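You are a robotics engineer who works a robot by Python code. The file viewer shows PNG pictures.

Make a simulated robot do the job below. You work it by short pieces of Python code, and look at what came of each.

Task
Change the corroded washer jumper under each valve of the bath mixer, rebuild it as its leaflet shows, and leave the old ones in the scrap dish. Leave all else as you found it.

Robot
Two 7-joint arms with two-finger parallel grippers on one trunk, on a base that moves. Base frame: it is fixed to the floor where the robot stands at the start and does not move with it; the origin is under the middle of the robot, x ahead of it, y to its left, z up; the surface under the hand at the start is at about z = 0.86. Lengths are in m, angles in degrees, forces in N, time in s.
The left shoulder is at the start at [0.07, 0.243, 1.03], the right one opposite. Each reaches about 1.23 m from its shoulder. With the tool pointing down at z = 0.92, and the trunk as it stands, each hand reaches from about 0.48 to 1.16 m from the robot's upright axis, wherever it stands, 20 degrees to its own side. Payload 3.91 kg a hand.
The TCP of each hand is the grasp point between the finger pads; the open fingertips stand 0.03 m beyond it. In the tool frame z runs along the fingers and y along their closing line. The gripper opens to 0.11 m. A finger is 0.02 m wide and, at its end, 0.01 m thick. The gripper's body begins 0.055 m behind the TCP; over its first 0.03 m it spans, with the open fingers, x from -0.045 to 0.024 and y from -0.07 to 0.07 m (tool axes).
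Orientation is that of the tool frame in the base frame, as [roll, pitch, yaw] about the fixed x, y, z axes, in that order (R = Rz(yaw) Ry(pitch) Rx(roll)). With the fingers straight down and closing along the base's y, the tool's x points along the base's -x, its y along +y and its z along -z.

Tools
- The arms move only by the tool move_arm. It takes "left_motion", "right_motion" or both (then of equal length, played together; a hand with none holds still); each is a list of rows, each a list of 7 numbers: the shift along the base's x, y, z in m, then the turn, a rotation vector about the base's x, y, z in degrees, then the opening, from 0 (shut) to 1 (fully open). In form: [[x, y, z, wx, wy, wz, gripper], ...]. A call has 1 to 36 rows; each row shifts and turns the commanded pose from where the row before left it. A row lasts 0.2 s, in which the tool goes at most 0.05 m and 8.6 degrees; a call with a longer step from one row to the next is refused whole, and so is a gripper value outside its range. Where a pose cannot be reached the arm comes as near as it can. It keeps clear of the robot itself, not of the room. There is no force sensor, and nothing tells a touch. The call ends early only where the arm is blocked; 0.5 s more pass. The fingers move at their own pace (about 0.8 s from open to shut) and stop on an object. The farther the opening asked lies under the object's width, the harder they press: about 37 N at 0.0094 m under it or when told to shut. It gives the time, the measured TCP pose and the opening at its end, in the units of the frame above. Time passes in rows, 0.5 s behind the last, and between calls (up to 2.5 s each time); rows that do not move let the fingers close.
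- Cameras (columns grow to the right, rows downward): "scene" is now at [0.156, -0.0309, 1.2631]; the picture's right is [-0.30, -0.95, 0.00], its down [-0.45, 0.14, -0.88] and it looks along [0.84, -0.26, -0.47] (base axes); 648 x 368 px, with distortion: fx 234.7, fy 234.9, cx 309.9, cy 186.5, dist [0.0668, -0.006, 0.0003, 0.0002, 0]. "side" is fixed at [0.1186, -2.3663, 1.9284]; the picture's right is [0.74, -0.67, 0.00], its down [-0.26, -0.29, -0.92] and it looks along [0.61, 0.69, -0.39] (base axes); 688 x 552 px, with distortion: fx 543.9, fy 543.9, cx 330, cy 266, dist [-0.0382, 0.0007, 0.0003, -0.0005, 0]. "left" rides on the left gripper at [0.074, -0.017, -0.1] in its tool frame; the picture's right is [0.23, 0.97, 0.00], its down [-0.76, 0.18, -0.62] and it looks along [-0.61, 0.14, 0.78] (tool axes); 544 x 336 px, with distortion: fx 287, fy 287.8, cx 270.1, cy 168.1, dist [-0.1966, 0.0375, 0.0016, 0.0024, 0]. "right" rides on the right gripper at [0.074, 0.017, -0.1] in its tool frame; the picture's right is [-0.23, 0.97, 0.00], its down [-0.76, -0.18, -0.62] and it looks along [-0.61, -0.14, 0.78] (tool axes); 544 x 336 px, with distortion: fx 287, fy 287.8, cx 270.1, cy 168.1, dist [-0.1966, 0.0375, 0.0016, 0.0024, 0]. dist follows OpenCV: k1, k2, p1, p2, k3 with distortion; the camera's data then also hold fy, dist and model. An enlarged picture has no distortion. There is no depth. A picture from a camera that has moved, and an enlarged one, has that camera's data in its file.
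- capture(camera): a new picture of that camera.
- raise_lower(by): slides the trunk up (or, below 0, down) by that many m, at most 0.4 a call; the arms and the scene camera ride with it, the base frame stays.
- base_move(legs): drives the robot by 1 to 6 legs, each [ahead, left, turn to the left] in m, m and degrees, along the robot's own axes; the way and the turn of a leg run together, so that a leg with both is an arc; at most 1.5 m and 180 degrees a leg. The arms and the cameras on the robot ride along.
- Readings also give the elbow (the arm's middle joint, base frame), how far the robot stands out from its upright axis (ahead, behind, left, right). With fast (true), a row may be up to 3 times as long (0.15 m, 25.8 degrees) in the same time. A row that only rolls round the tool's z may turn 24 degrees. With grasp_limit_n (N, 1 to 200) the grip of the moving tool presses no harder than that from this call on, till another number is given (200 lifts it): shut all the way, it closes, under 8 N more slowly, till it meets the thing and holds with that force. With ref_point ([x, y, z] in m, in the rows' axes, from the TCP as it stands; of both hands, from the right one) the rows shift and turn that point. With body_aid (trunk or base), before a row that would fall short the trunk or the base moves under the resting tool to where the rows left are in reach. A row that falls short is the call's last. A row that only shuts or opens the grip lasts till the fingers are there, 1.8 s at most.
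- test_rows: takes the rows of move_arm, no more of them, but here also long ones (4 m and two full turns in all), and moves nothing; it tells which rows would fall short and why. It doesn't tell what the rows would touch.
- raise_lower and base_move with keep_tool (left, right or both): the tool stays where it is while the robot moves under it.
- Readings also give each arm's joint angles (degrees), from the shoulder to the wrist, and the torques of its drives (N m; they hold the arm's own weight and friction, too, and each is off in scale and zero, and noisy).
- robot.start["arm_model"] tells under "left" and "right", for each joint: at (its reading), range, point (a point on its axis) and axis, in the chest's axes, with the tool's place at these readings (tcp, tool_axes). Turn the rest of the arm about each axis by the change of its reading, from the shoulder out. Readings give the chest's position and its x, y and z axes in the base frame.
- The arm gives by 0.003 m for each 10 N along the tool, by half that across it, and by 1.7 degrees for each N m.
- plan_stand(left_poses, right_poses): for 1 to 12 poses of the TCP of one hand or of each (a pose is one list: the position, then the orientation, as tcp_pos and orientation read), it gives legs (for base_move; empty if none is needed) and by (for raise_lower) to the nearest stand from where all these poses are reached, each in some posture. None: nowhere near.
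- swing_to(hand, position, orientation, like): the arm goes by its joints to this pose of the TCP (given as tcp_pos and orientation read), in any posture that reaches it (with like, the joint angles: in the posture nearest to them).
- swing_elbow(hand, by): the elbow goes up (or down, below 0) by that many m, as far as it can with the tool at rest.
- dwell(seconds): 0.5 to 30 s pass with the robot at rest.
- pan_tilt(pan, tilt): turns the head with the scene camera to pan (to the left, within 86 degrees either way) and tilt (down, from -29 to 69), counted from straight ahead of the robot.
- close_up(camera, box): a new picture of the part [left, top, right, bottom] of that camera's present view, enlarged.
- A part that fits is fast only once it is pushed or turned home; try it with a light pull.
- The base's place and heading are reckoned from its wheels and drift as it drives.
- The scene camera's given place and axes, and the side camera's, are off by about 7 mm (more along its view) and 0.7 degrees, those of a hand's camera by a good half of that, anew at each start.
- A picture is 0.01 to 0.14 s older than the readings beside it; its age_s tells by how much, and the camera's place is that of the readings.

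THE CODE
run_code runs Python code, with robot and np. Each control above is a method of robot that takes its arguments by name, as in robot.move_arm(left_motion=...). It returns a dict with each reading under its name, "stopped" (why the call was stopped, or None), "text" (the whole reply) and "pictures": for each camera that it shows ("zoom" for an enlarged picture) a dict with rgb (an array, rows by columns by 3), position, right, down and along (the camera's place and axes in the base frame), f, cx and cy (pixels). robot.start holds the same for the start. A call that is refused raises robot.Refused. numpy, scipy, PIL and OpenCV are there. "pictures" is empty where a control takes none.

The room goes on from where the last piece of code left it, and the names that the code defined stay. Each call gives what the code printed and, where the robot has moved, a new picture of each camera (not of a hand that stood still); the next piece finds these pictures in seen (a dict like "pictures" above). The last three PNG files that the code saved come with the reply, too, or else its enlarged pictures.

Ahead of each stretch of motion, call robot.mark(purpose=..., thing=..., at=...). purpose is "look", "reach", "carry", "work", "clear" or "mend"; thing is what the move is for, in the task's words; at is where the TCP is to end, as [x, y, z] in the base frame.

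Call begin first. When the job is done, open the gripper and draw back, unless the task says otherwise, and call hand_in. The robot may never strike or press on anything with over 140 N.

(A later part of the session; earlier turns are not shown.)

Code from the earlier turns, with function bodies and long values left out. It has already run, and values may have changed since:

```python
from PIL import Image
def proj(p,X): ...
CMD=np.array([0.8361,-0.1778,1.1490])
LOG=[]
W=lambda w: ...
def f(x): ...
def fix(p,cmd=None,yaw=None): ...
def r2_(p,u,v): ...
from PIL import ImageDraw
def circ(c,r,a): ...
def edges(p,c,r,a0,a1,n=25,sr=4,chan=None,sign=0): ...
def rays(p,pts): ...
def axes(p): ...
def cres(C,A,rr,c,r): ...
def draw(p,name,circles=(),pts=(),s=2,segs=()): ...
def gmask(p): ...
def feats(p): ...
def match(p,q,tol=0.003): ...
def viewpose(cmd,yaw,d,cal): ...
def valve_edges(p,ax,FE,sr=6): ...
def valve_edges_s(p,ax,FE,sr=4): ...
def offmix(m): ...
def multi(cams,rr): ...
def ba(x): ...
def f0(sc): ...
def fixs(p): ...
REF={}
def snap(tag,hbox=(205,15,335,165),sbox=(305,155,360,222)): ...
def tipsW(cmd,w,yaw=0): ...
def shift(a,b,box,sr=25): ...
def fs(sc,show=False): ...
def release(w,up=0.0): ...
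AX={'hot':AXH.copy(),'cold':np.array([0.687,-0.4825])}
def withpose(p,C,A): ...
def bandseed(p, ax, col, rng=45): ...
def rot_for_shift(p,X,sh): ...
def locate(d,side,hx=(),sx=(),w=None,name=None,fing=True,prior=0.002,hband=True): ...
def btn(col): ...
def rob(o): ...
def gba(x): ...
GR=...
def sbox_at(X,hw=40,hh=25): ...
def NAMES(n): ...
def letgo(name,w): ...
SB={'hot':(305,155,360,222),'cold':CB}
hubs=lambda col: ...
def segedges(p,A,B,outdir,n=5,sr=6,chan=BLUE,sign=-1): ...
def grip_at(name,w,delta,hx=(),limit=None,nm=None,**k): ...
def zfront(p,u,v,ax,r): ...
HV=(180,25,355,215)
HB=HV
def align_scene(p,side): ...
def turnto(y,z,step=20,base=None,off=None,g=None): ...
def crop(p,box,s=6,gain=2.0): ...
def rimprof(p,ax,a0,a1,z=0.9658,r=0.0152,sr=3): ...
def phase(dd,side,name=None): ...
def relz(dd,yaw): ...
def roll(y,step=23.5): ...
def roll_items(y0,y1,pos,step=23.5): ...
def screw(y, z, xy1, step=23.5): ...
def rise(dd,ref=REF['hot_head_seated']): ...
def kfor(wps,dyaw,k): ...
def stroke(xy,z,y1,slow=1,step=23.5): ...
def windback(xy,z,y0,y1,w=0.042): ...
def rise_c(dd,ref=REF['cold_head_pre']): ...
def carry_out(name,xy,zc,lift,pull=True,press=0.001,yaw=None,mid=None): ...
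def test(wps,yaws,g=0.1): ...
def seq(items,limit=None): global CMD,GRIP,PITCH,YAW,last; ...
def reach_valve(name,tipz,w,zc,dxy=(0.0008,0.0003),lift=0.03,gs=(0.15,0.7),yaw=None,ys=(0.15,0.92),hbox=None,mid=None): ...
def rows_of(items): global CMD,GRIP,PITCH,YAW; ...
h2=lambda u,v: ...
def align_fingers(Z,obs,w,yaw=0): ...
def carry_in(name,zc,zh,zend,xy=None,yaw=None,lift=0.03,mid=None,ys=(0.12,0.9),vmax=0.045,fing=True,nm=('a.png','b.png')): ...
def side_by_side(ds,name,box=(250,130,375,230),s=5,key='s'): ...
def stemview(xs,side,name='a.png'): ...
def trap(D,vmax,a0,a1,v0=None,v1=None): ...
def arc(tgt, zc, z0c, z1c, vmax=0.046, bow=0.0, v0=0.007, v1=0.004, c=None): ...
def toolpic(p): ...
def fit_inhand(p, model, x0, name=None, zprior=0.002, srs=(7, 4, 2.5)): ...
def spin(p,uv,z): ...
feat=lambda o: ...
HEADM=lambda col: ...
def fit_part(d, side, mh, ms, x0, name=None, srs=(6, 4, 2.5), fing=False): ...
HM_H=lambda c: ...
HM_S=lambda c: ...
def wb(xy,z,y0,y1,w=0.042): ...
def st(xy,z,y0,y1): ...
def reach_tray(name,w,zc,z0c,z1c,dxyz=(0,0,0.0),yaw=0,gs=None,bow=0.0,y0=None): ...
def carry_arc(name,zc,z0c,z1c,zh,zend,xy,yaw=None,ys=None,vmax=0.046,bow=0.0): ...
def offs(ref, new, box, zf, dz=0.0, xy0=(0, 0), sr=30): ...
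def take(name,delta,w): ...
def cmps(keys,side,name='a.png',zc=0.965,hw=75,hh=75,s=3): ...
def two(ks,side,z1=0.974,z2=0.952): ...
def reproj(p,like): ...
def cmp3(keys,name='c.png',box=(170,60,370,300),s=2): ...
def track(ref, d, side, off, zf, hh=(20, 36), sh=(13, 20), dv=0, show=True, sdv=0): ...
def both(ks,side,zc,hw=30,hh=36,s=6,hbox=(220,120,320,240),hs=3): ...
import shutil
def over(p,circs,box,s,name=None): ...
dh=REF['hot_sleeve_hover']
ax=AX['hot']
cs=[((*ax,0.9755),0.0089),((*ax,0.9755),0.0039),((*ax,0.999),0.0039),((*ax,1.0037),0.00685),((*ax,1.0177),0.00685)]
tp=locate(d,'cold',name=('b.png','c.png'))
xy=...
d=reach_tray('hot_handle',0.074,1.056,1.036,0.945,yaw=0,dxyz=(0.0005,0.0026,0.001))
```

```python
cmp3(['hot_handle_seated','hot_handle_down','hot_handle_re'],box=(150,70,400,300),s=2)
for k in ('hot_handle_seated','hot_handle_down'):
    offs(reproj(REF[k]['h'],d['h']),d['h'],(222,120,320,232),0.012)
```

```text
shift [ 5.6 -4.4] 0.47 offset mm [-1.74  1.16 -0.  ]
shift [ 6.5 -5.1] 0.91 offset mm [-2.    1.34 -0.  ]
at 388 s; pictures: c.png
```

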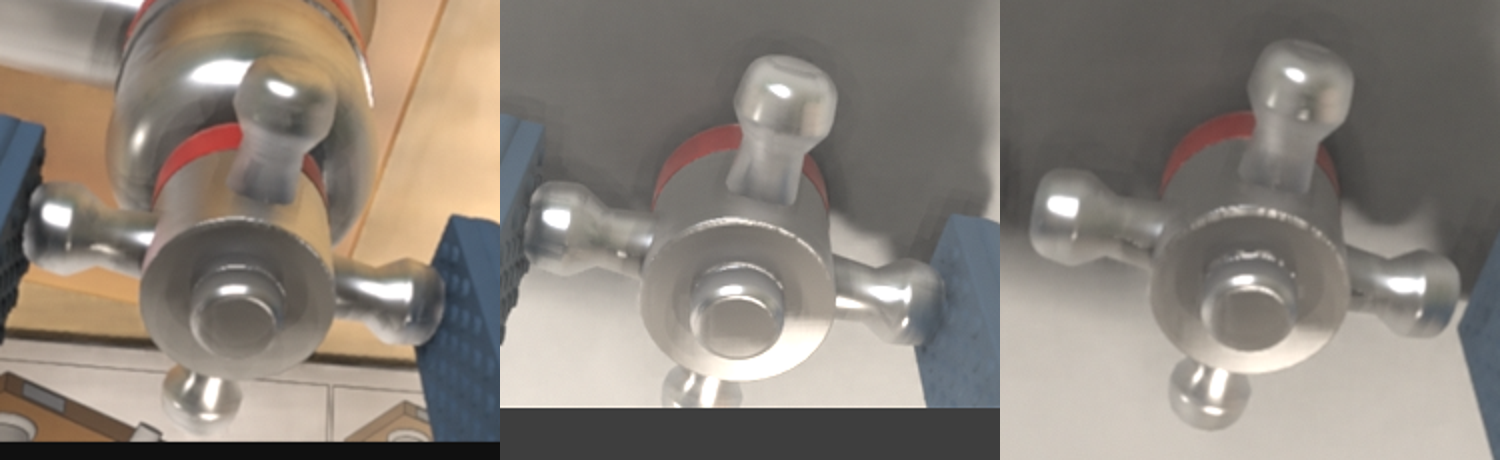

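```python
d=take('hot_handle',np.array([-0.0018,0.0008,0.0004]),0.066)
cmp3(['hot_handle_seated','hot_handle_down','hot_handle_grip'],box=(150,70,400,300),s=2)
o=offs(reproj(REF['hot_handle_down']['h'],d['h']),d['h'],(222,120,320,232),0.012)
for bx in ((262,95,320,140),(245,200,290,255),(228,125,268,165)): print(shift(reproj(REF['hot_handle_down']['h'],d['h']),d['h'],bx,10))
```

```text
t 388.9 n 3 cmd [0.6307 0.0034 0.9015] read-cmd mm [-0.5  1.2  0.2] [179.8, -0.1, -179.4] w 0.0571 stop None 
   q [95.6, 76.4, -88.2, 124.0, -85.2, 95.3, -131.8] tq [26.56, -4.13, 17.64, -1.89, -0.57, 0.13, -0.07] trunk [-0.475, 0.465]
shift [ 1.3 -1. ] 0.93 offset mm [-0.4   0.26 -0.  ]
(array([ 1.8586, -1.9885]), np.float32(0.9425805))
(array([ 1.1243, -0.9079]), np.float32(0.9701748))
(array([ 0.2865, -2.0848]), np.float32(0.96425474))
at 389 s; pictures: scene, left, side, c.png
```

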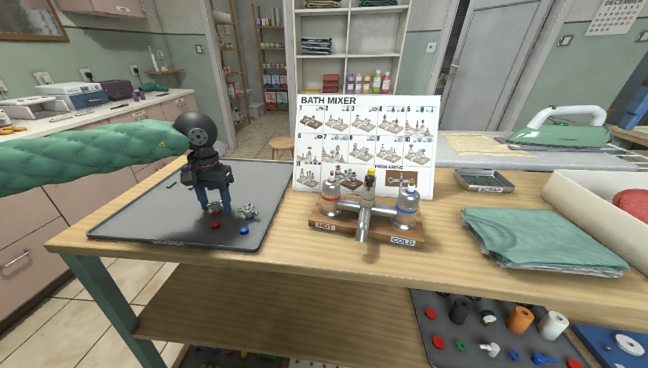

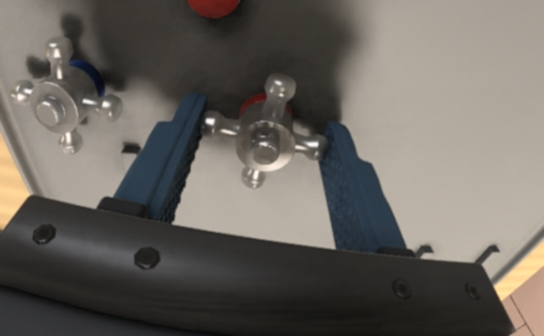

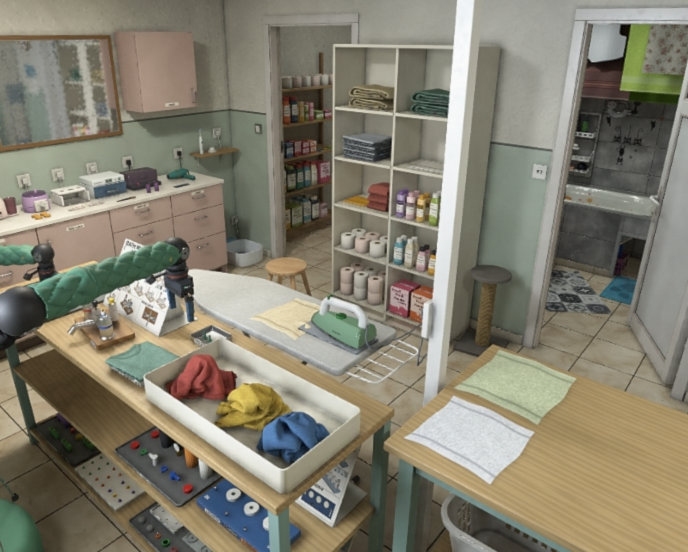

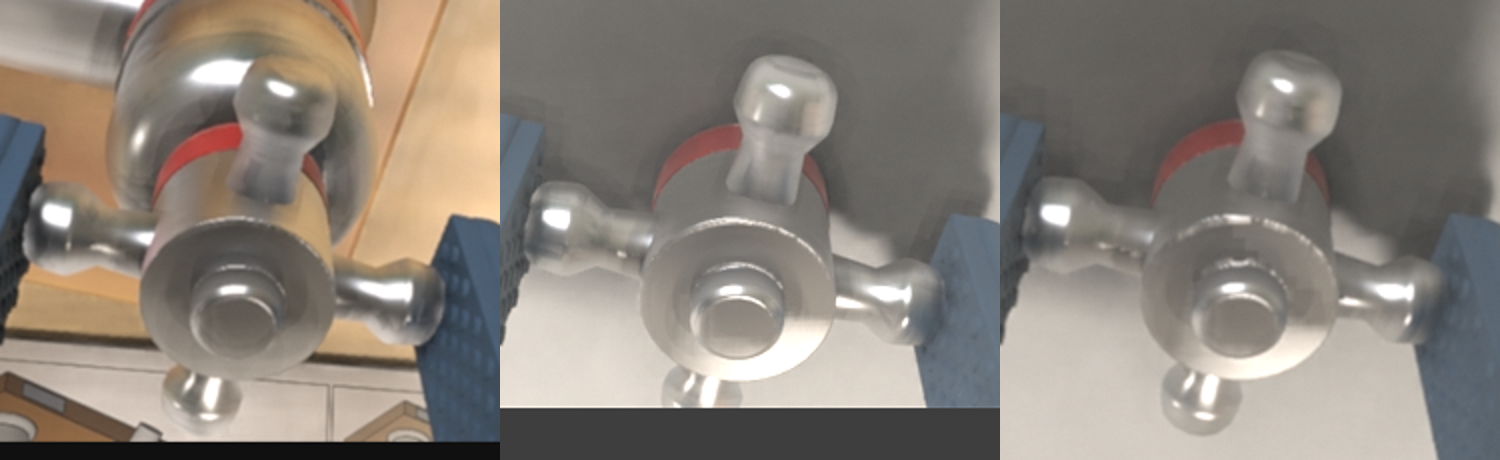

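```python
d=carry_arc('hot_handle',1.072,0.94,1.052,1.0315,1.012,(0.6921,-0.3016))
locate(d,'hot',name=('a.png','b.png'))
```

```text
[[0.675, -0.216, 1.072], [0.681, -0.246, 1.072], [0.686, -0.27, 1.072], [0.689, -0.287, 1.072], [0.691, -0.298, 1.072], [0.692, -0.302, 1.064], [0.692, -0.302, 1.047], [0.692, -0.302, 1.035], [0.692, -0.302, 1.032]]
t 393.4 n 18 cmd [ 0.6921 -0.3016  1.0315] read-cmd mm [-1.1  0.7  0.5] [-180.0, 0.0, -179.3] w 0.0571 stop None 
   q [105.2, 42.0, -85.5, 114.5, -73.9, 98.3, -105.5] tq [43.19, -6.05, 19.15, -3.96, -0.18, 0.12, 0.03] trunk [-0.475, 0.465]
tip-axis mm [-0.06 -0.53] tip z 1.0015 dev mm [-0.93 -1.14  0.02] rot [-0.02 -0.02  0.01] rms 0.52 nf [5, 5]
at 393 s; pictures: scene, left, side, a.png, b.png
```

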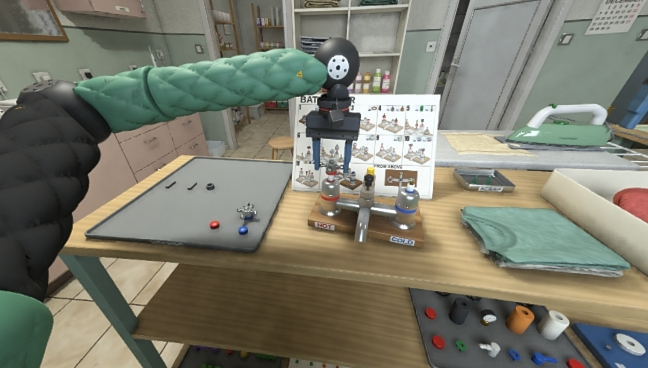

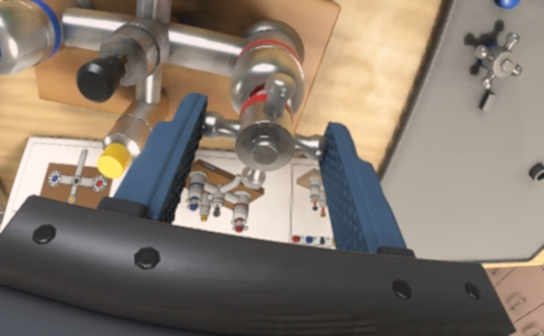

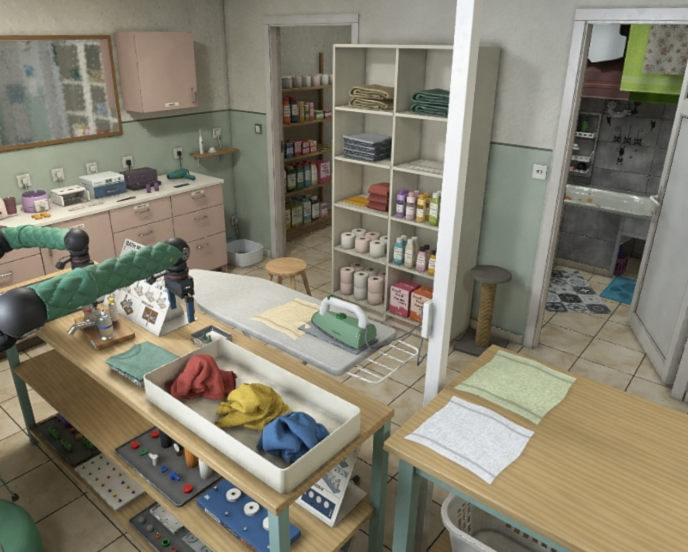

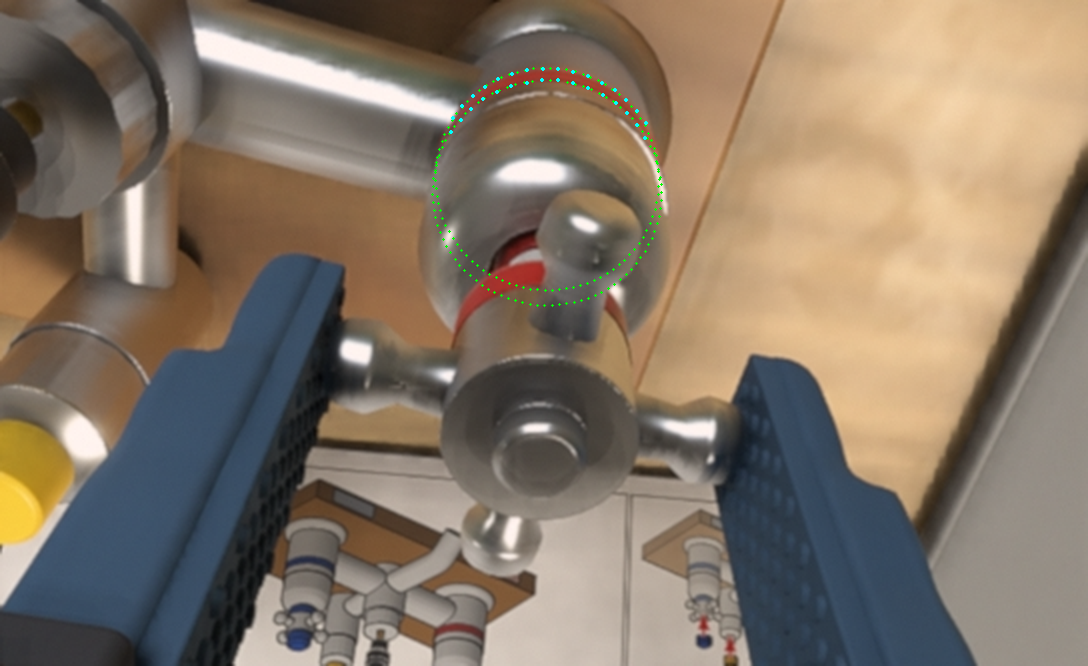

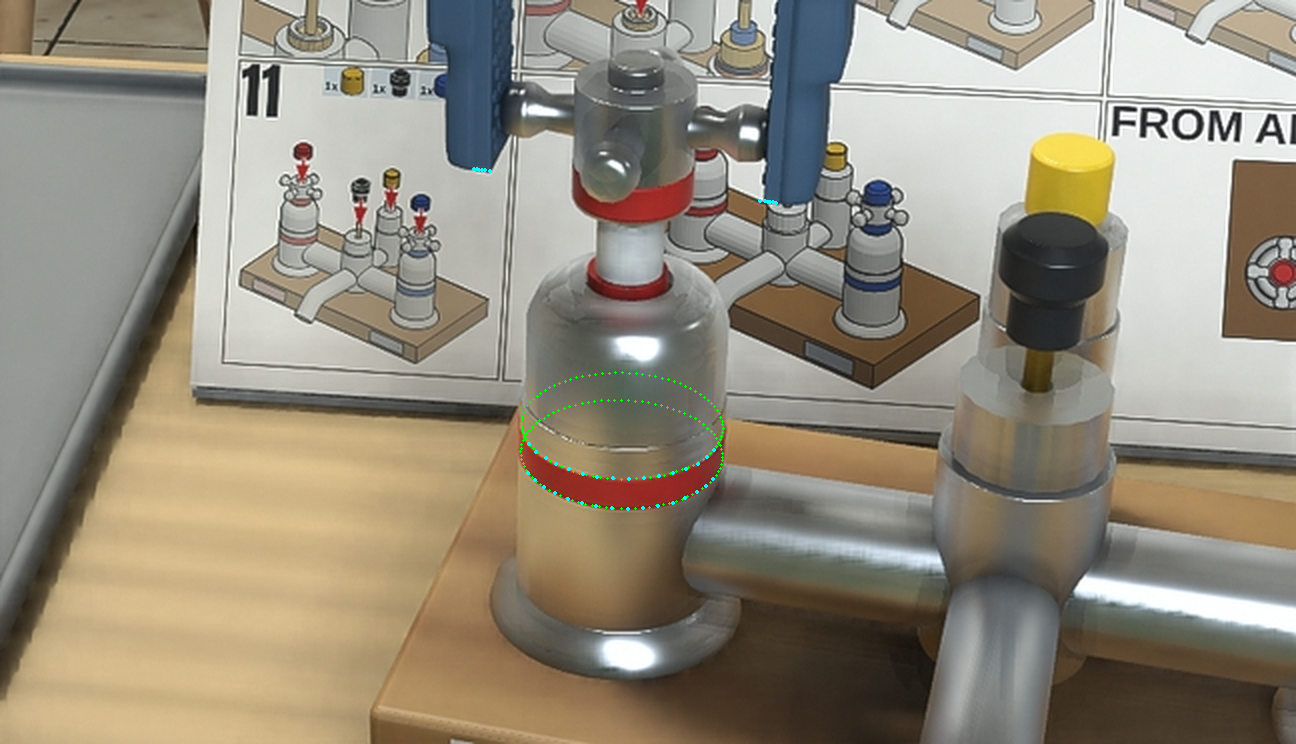

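```python
X=track(REF['hot_handle_seated'],d,'hot',GR['hot_handle']['off'],0.024,hh=(40,38),sh=(24,22))
X=track(REF['hot_handle_off'],d,'hot',GR['hot_handle']['off'],0.016,hh=(42,50),sh=(26,30),show=False)
```

```text
H [ 1.16 -0.85] 0.95; S [-0.4  -1.89] 0.90; 
part-axis mm [-1.33 -0.64] bottom 0.9949 tips over bottom mm [1.27 0.11 6.63] miss 0.05
H [ 0.85 -0.79] 0.95; S [-0.55 -0.82] 0.87; 
part-axis mm [-0.8  -0.54] bottom 0.9942 tips over bottom mm [0.73 0.01 7.36] miss 0.01
at 393 s; pictures: c.png
```

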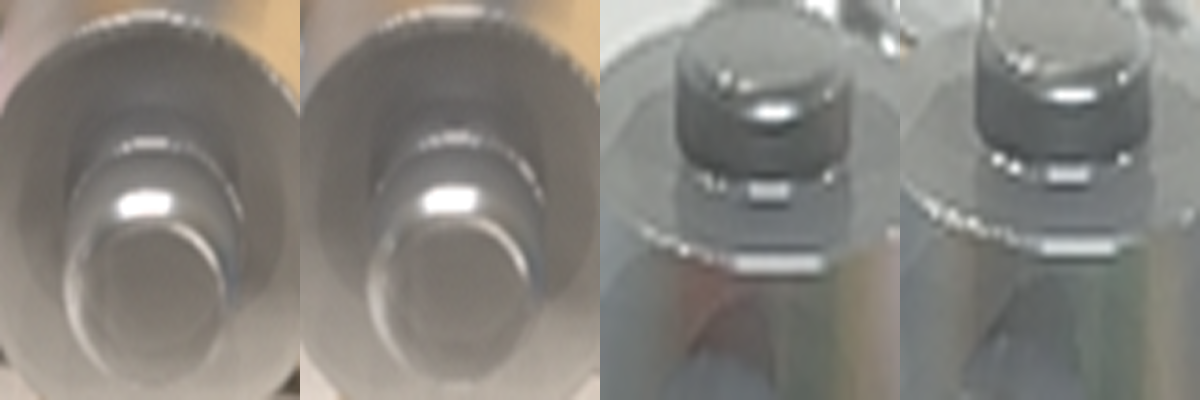

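```python
xy=CMD[:2]+[0.0011,0.0001]
seq([{'P':[np.r_[xy,z] for z in (1.029,1.0255,1.0215)]}])
d=snap('hot_handle_h2',hbox=HV,sbox=SB['hot']); locate(d,'hot',name=('a.png','b.png'))
X=track(REF['hot_handle_seated'],d,'hot',GR['hot_handle']['off'],0.024,hh=(40,38),sh=(24,22),show=False)
```

```text
t 394.3 n 3 cmd [ 0.6932 -0.3015  1.0215] read-cmd mm [-1.5 -0.9  1.5] [-180.0, 0.0, -179.3] w 0.0571 stop None 
   q [104.5, 42.0, -85.7, 114.7, -74.6, 97.9, -105.4] tq [42.11, -6.52, 19.02, -2.78, -0.47, -0.27, 0.07] trunk [-0.475, 0.465]
tip-axis mm [ 1.22 -1.08] tip z 0.9924 dev mm [-0.74 -1.79  0.9 ] rot [-0.02 -0.03  0.01] rms 0.50 nf [5, 5]
H [ 1.19 -0.86] 0.95; S [-0.33 -1.69] 0.92; 
part-axis mm [-0.   -1.19] bottom 0.9857 tips over bottom mm [1.22 0.11 6.71] miss 0.06
at 394 s; pictures: scene, left, side, a.png, b.png
```

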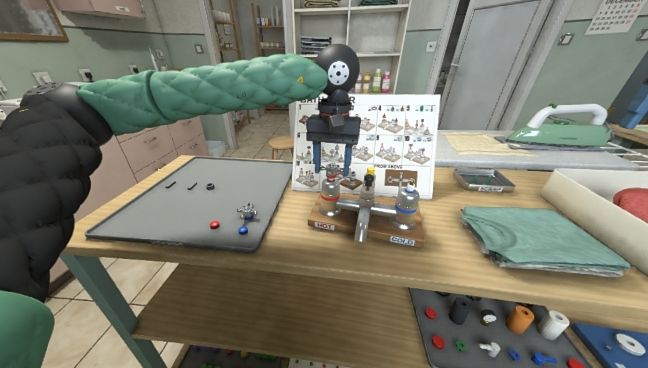

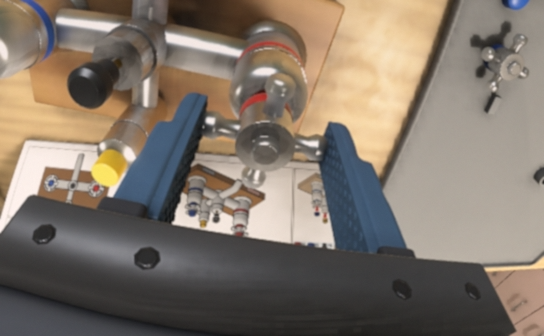

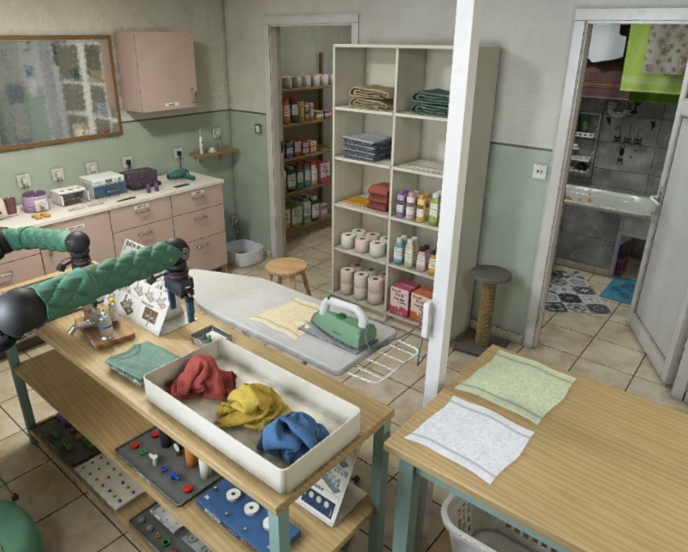

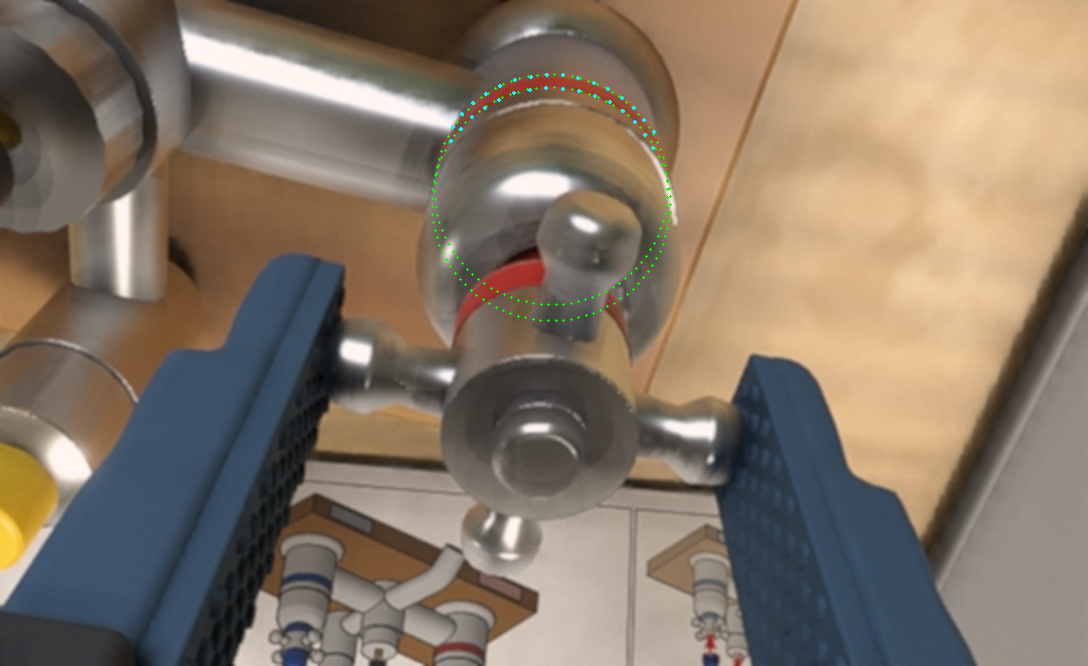

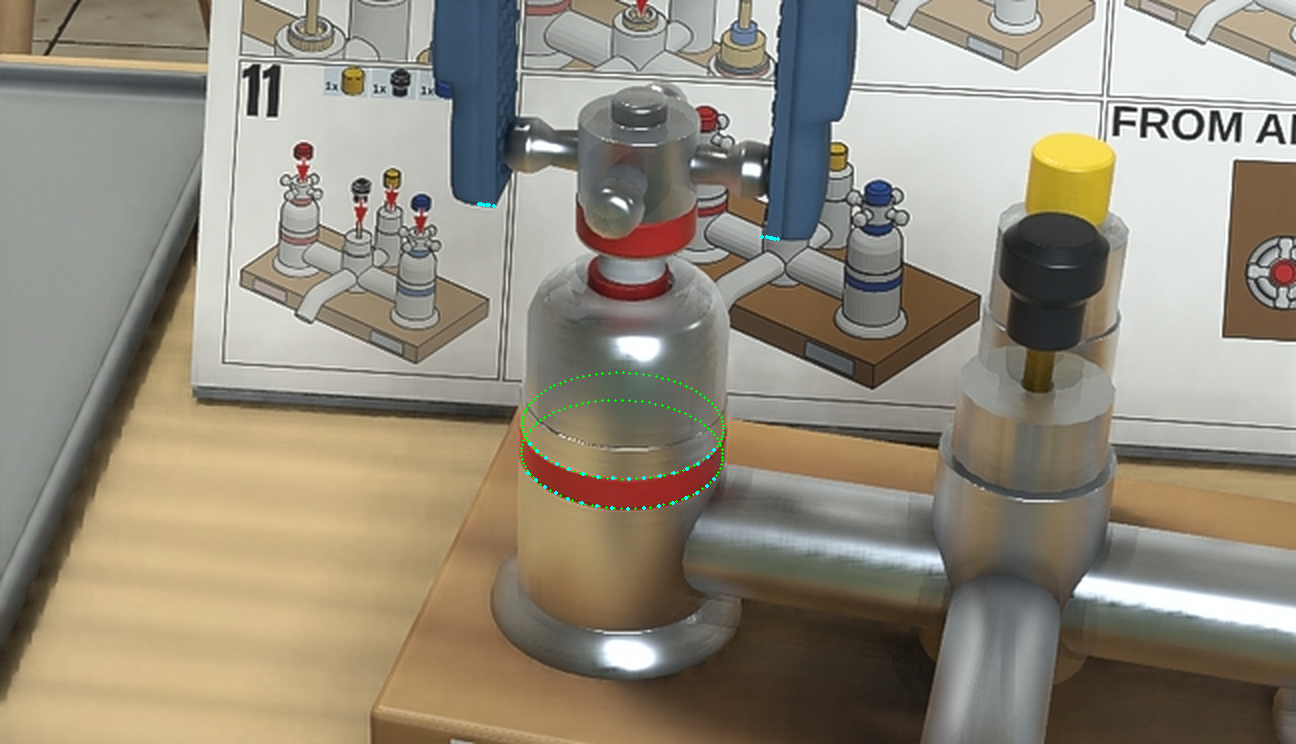

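```python
xy=CMD[:2]+[0.0,0.0008]
seq([{'P':[np.r_[xy,z] for z in (1.0185,1.0155,1.0138)]}])
d=snap('hot_handle_in',hbox=HV,sbox=SB['hot']); locate(d,'hot',name=('a.png','b.png'))
X=track(REF['hot_handle_seated'],d,'hot',GR['hot_handle']['off'],0.024,hh=(40,38),sh=(24,22),show=False)
```

```text
t 395.4 n 3 cmd [ 0.6932 -0.3007  1.0138] read-cmd mm [-0.8 -1.5  1.2] [179.9, 0.0, -179.3] w 0.0571 stop None 
   q [104.2, 42.2, -86.5, 115.1, -75.2, 97.1, -105.5] tq [41.44, -6.11, 17.99, -2.21, -0.56, -0.34, 0.05] trunk [-0.475, 0.465]
tip-axis mm [ 1.63 -0.03] tip z 0.9848 dev mm [-0.34 -1.54  1.02] rot [-0.03  0.03  0.01] rms 0.49 nf [5, 5]
H [ 1.16 -0.79] 0.97; S [-0.1 -1. ] 0.97; 
part-axis mm [ 0.75 -0.13] bottom 0.9776 tips over bottom mm [0.88 0.1  7.18] miss 0.12
at 395 s; pictures: scene, left, side, a.png, b.png
```

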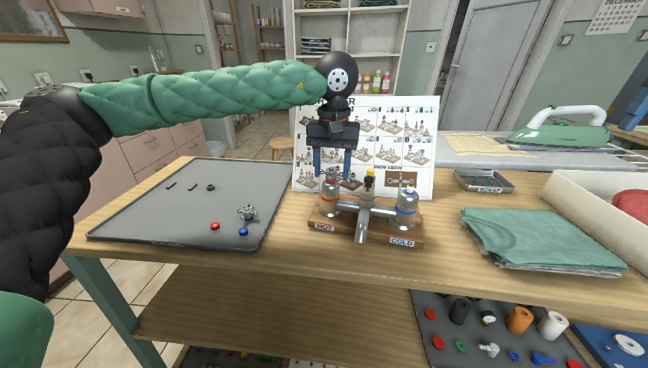

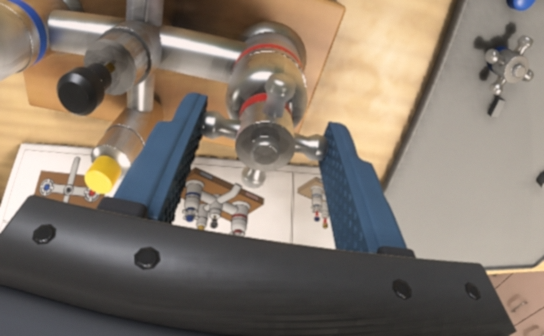

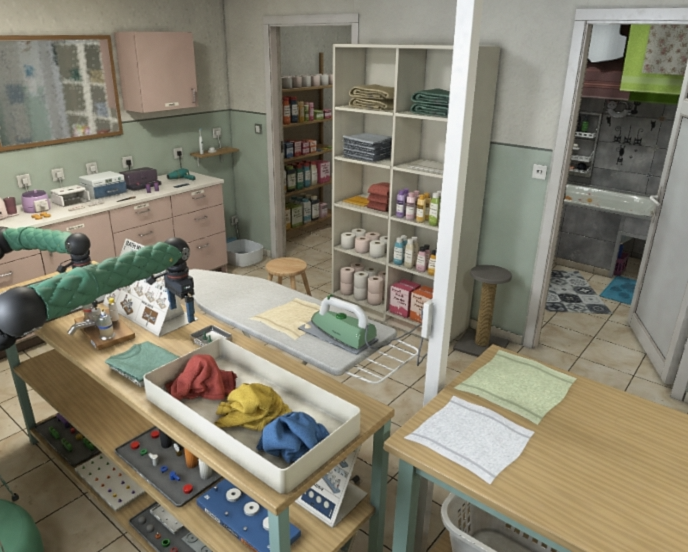

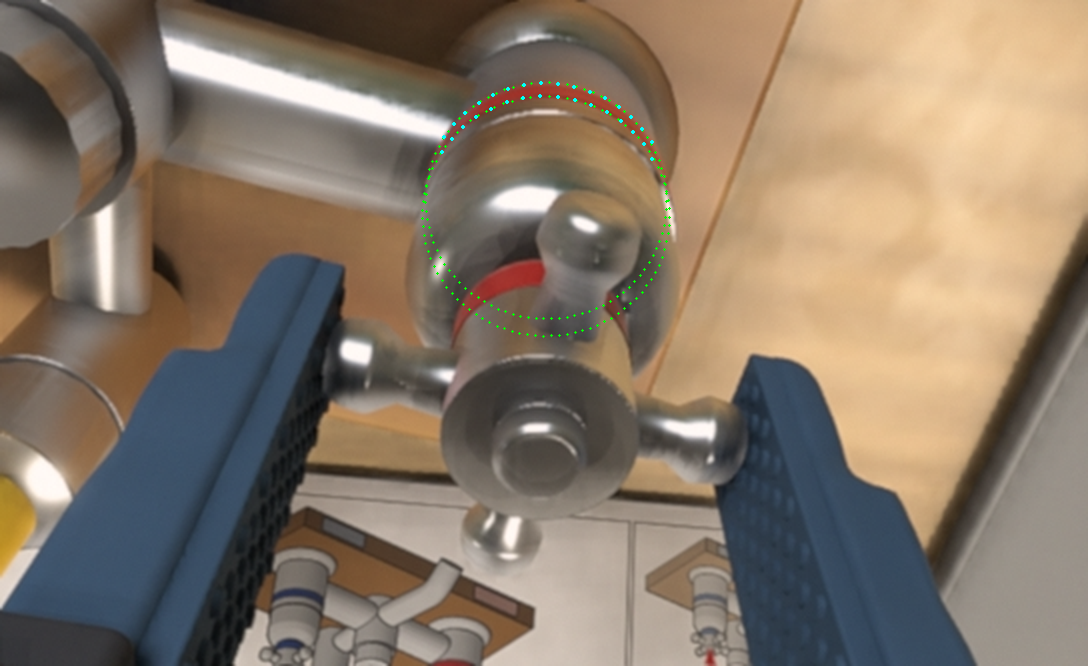

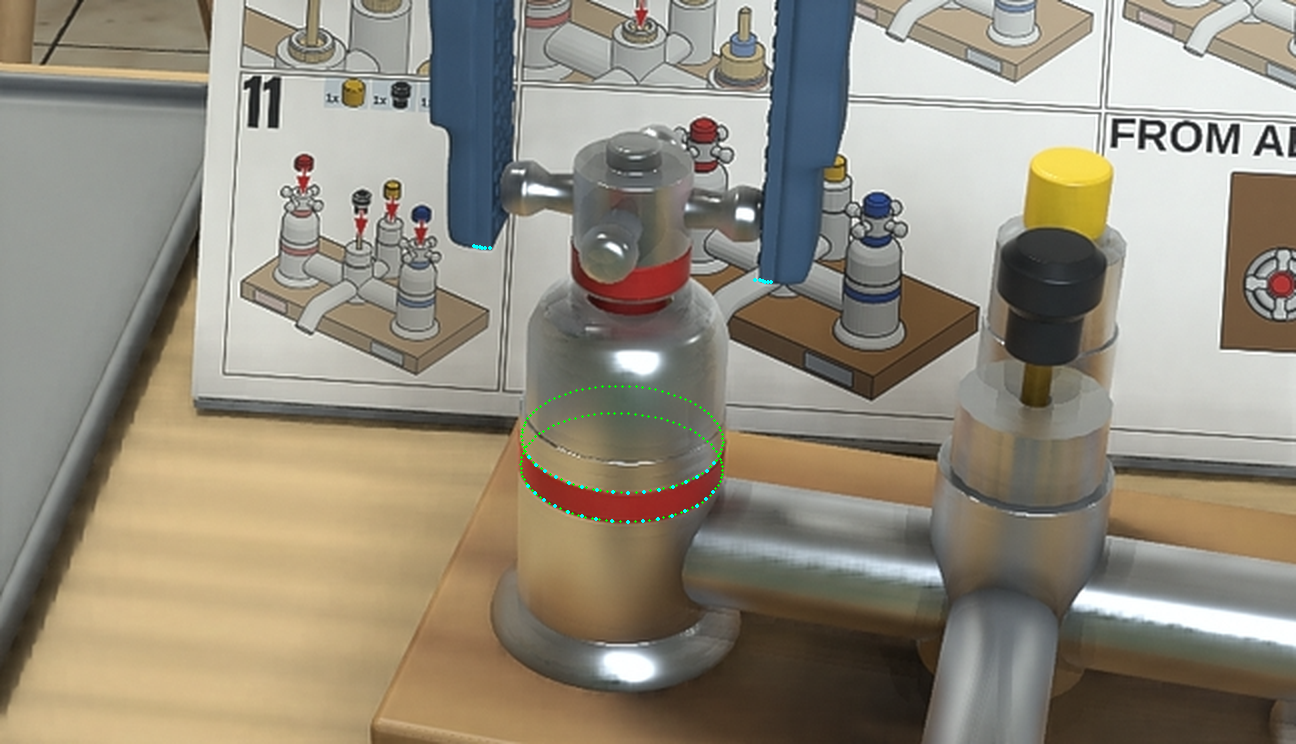

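```python
xy=CMD[:2]+[-0.0006,-0.0001]
robot.mark(purpose='work',thing=NAMES('hot_handle'),at=[*xy,1.007])
seq([{'P':[np.r_[xy,z] for z in (1.012,1.0092,1.007)]}])
d=snap('hot_handle_press',hbox=HV,sbox=SB['hot'])
def loc(d,side,dz=0.0,**k):
    # locate with the arm's give allowed for
    c=d['cmd'].copy(); d['cmd']=c+[0,0,dz]; tp=locate(d,side,**k); d['cmd']=c; d['dev']=d['dev']+[0,0,dz]; print('   dev z mm %.2f'%(d['dev'][2]*1e3)); return tp
loc(d,'hot',0.006)
X=track(REF['hot_handle_seated'],d,'hot',GR['hot_handle']['off'],0.024,hh=(40,38),sh=(24,22),show=False)
both(['hot_handle_pre','hot_handle_seated','hot_handle_in','hot_handle_press'],'hot',0.989,hw=45,hh=55,s=4,hbox=(190,85,350,265))
```

```text
t 396.2 n 3 cmd [ 0.6926 -0.3008  1.007 ] read-cmd mm [-0.7  0.2  8. ] [179.9, 0.1, -179.3] w 0.057 stop None 
   q [104.0, 42.3, -86.5, 115.2, -75.5, 97.0, -105.5] tq [33.02, -3.02, 12.48, -1.79, -0.81, 0.27, -0.07] trunk [-0.475, 0.465]
tip-axis mm [1.3  0.45] tip z 0.9835 dev mm [-0.06 -0.96  0.47] rot [-0.01 -0.    0.01] rms 0.40 nf [5, 5]
   dev z mm 6.47
H [ 0.92 -0.71] 0.97; S [-0.02 -0.97] 0.95; 
part-axis mm [0.49 0.32] bottom 0.9763 tips over bottom mm [0.82 0.14 7.21] miss 0.10
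at 396 s; pictures: scene, side, a.png
```

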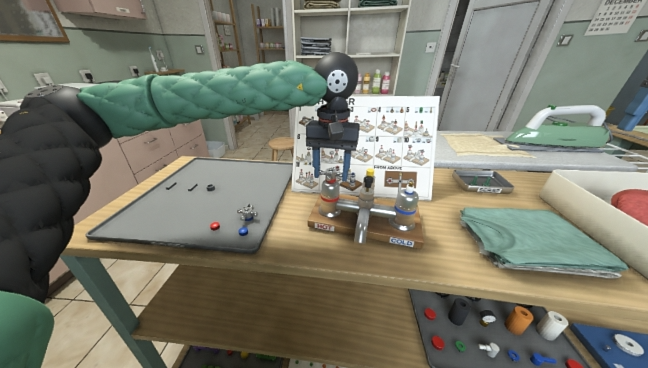

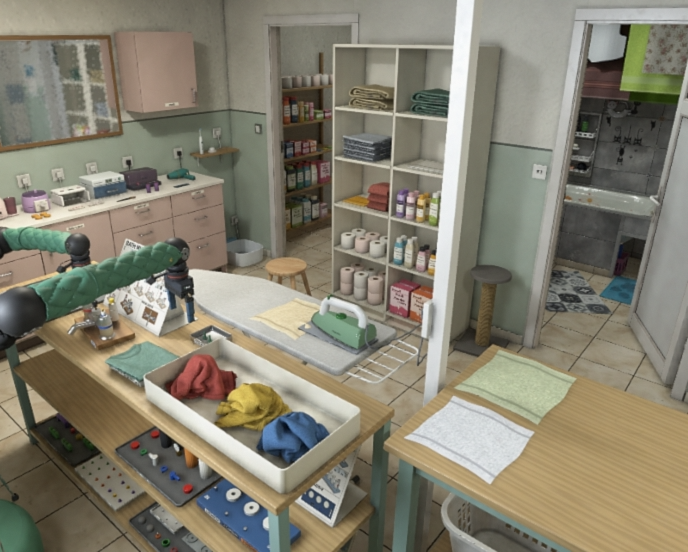

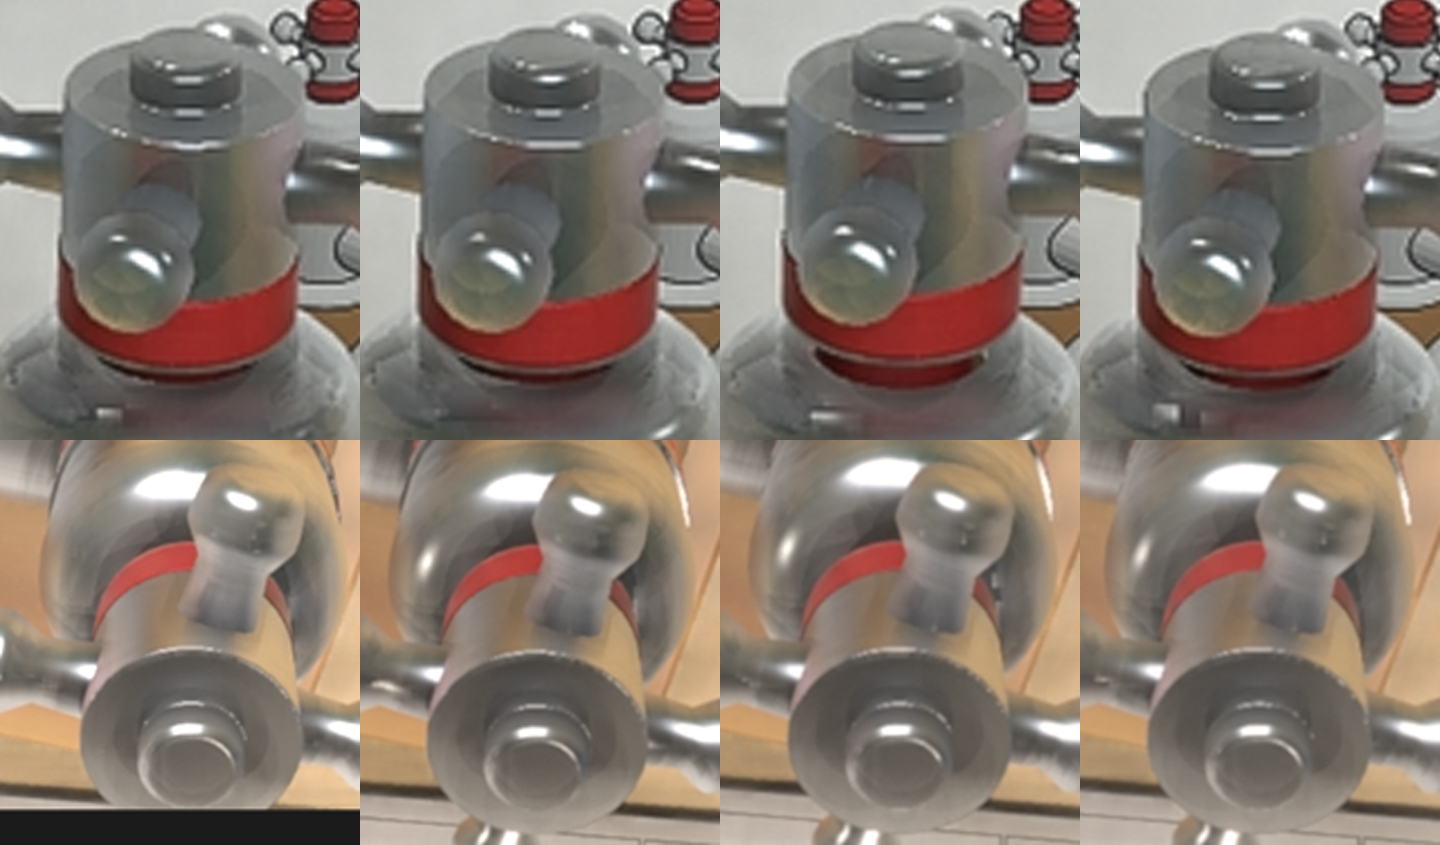

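```python
for l in LOG[-14:]: print(l[0].round(4), ((l[2]-l[0])*1e3).round(1), l[4], l[6])
both(['hot_handle_seated','hot_handle_in','hot_handle_press'],'hot',0.985)
print(HV,HB,SB)
```

```text
[ 0.6929 -0.3023  1.0085] [-1.9  0.8  0.1] 0.0297 [42.66 -4.86 19.49 -3.91 -0.27 -0.05  0.29]
[ 0.705  -0.104   0.8977] [-2.8  0.6  2.2] 0.0297 [35.3  -4.51 18.87 -0.69 -0.17  0.19  0.17]
[ 0.705  -0.104   0.8977] [-2.7  0.2  1.8] 0.0137 [34.86 -6.51 19.07 -1.07 -0.39  0.37 -0.18]
[ 0.6885 -0.4818  1.038 ] [-1.2  0.4 -0.1] 0.0137 [46.82 -0.19 19.4  -4.56  0.16  0.18  0.11]
[ 0.6885 -0.4817  1.029 ] [-1.  -0.3  0.1] 0.0137 [45.62 -0.46 18.66 -4.51 -0.46  0.12  0.01]
[ 0.6888 -0.4816  1.0055] [-2.  -0.7  5.4] 0.0137 [38.22 -3.29 11.67 -4.26 -0.97 -0.15  0.06]
[ 0.6888 -0.4816  1.009 ] [-1.8 -0.7  1.9] 0.0137 [42.77 -1.39 16.01 -4.95 -1.01 -0.14  0.16]
[ 0.6888 -0.4816  1.009 ] [-1.1  0.5  1.4] 0.0296 [44.98 -1.6  18.99 -4.6  -0.53  0.26  0.13]
[0.6325 0.0026 0.9011] [-0.6  0.5 -0.3] 0.0736 [27.28 -4.26 16.91 -0.42 -0.62  0.22  0.1 ]
[0.6307 0.0034 0.9015] [-0.5  1.2  0.2] 0.0571 [26.56 -4.13 17.64 -1.89 -0.57  0.13 -0.07]
[ 0.6921 -0.3016  1.0315] [-1.1  0.7  0.5] 0.0571 [43.19 -6.05 19.15 -3.96 -0.18  0.12  0.03]
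[ 0.6932 -0.3015  1.0215] [-1.5 -0.9  1.5] 0.0571 [42.11 -6.52 19.02 -2.78 -0.47 -0.27  0.07]
[ 0.6932 -0.3007  1.0138] [-0.8 -1.5  1.2] 0.0571 [41.44 -6.11 17.99 -2.21 -0.56 -0.34  0.05]
[ 0.6926 -0.3008  1.007 ] [-0.7  0.2  8. ] 0.057 [33.02 -3.02 12.48 -1.79 -0.81  0.27 -0.07]
(180, 25, 355, 215) (180, 25, 355, 215) {'hot': (305, 155, 360, 222), 'cold': (385, 163, 440, 230)}
at 396 s; pictures: a.png
```

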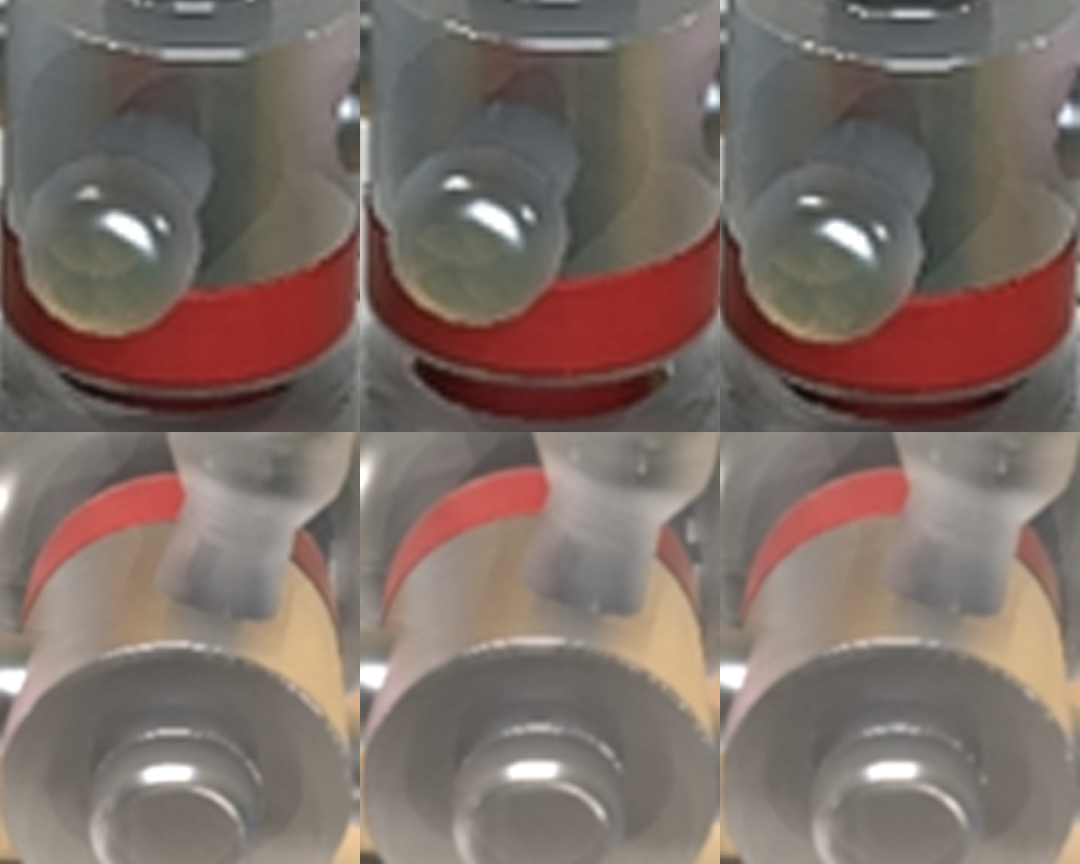

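```python
robot.mark(purpose='work',thing=NAMES('hot_handle'),at=[0.6926,-0.3008,1.0163])
seq([{'P':[[0.6926,-0.3008,z] for z in (1.011,1.0145,1.0163)]}])
d=snap('hot_handle_pull',hbox=HV,sbox=SB['hot'])
loc(d,'hot',0.0)
track(REF['hot_handle_seated'],d,'hot',GR['hot_handle']['off'],0.024,hh=(40,38),sh=(24,22))
both(['hot_handle_seated','hot_handle_press','hot_handle_pull'],'hot',0.985)
```

```text
t 397.0 n 3 cmd [ 0.6926 -0.3008  1.0163] read-cmd mm [-0.6  0.1 -1.3] [179.9, 0.0, -179.4] w 0.057 stop None 
   q [104.0, 42.3, -86.4, 115.3, -75.3, 97.1, -105.4] tq [44.04, -5.61, 21.19, -4.71, -0.54, -0.31, 0.15] trunk [-0.475, 0.465]
tip-axis mm [1.19 0.22] tip z 0.9837 dev mm [-0.17 -1.2  -2.62] rot [-0.01 -0.    0.01] rms 0.47 nf [5, 5]
   dev z mm -2.62
H [ 0.71 -0.55] 0.96; S [-0.04 -1.22] 0.95; 
part-axis mm [0.34 0.05] bottom 0.9766 tips over bottom mm [0.85 0.17 7.07] miss 0.07
at 397 s; pictures: scene, side, c.png, a.png
```

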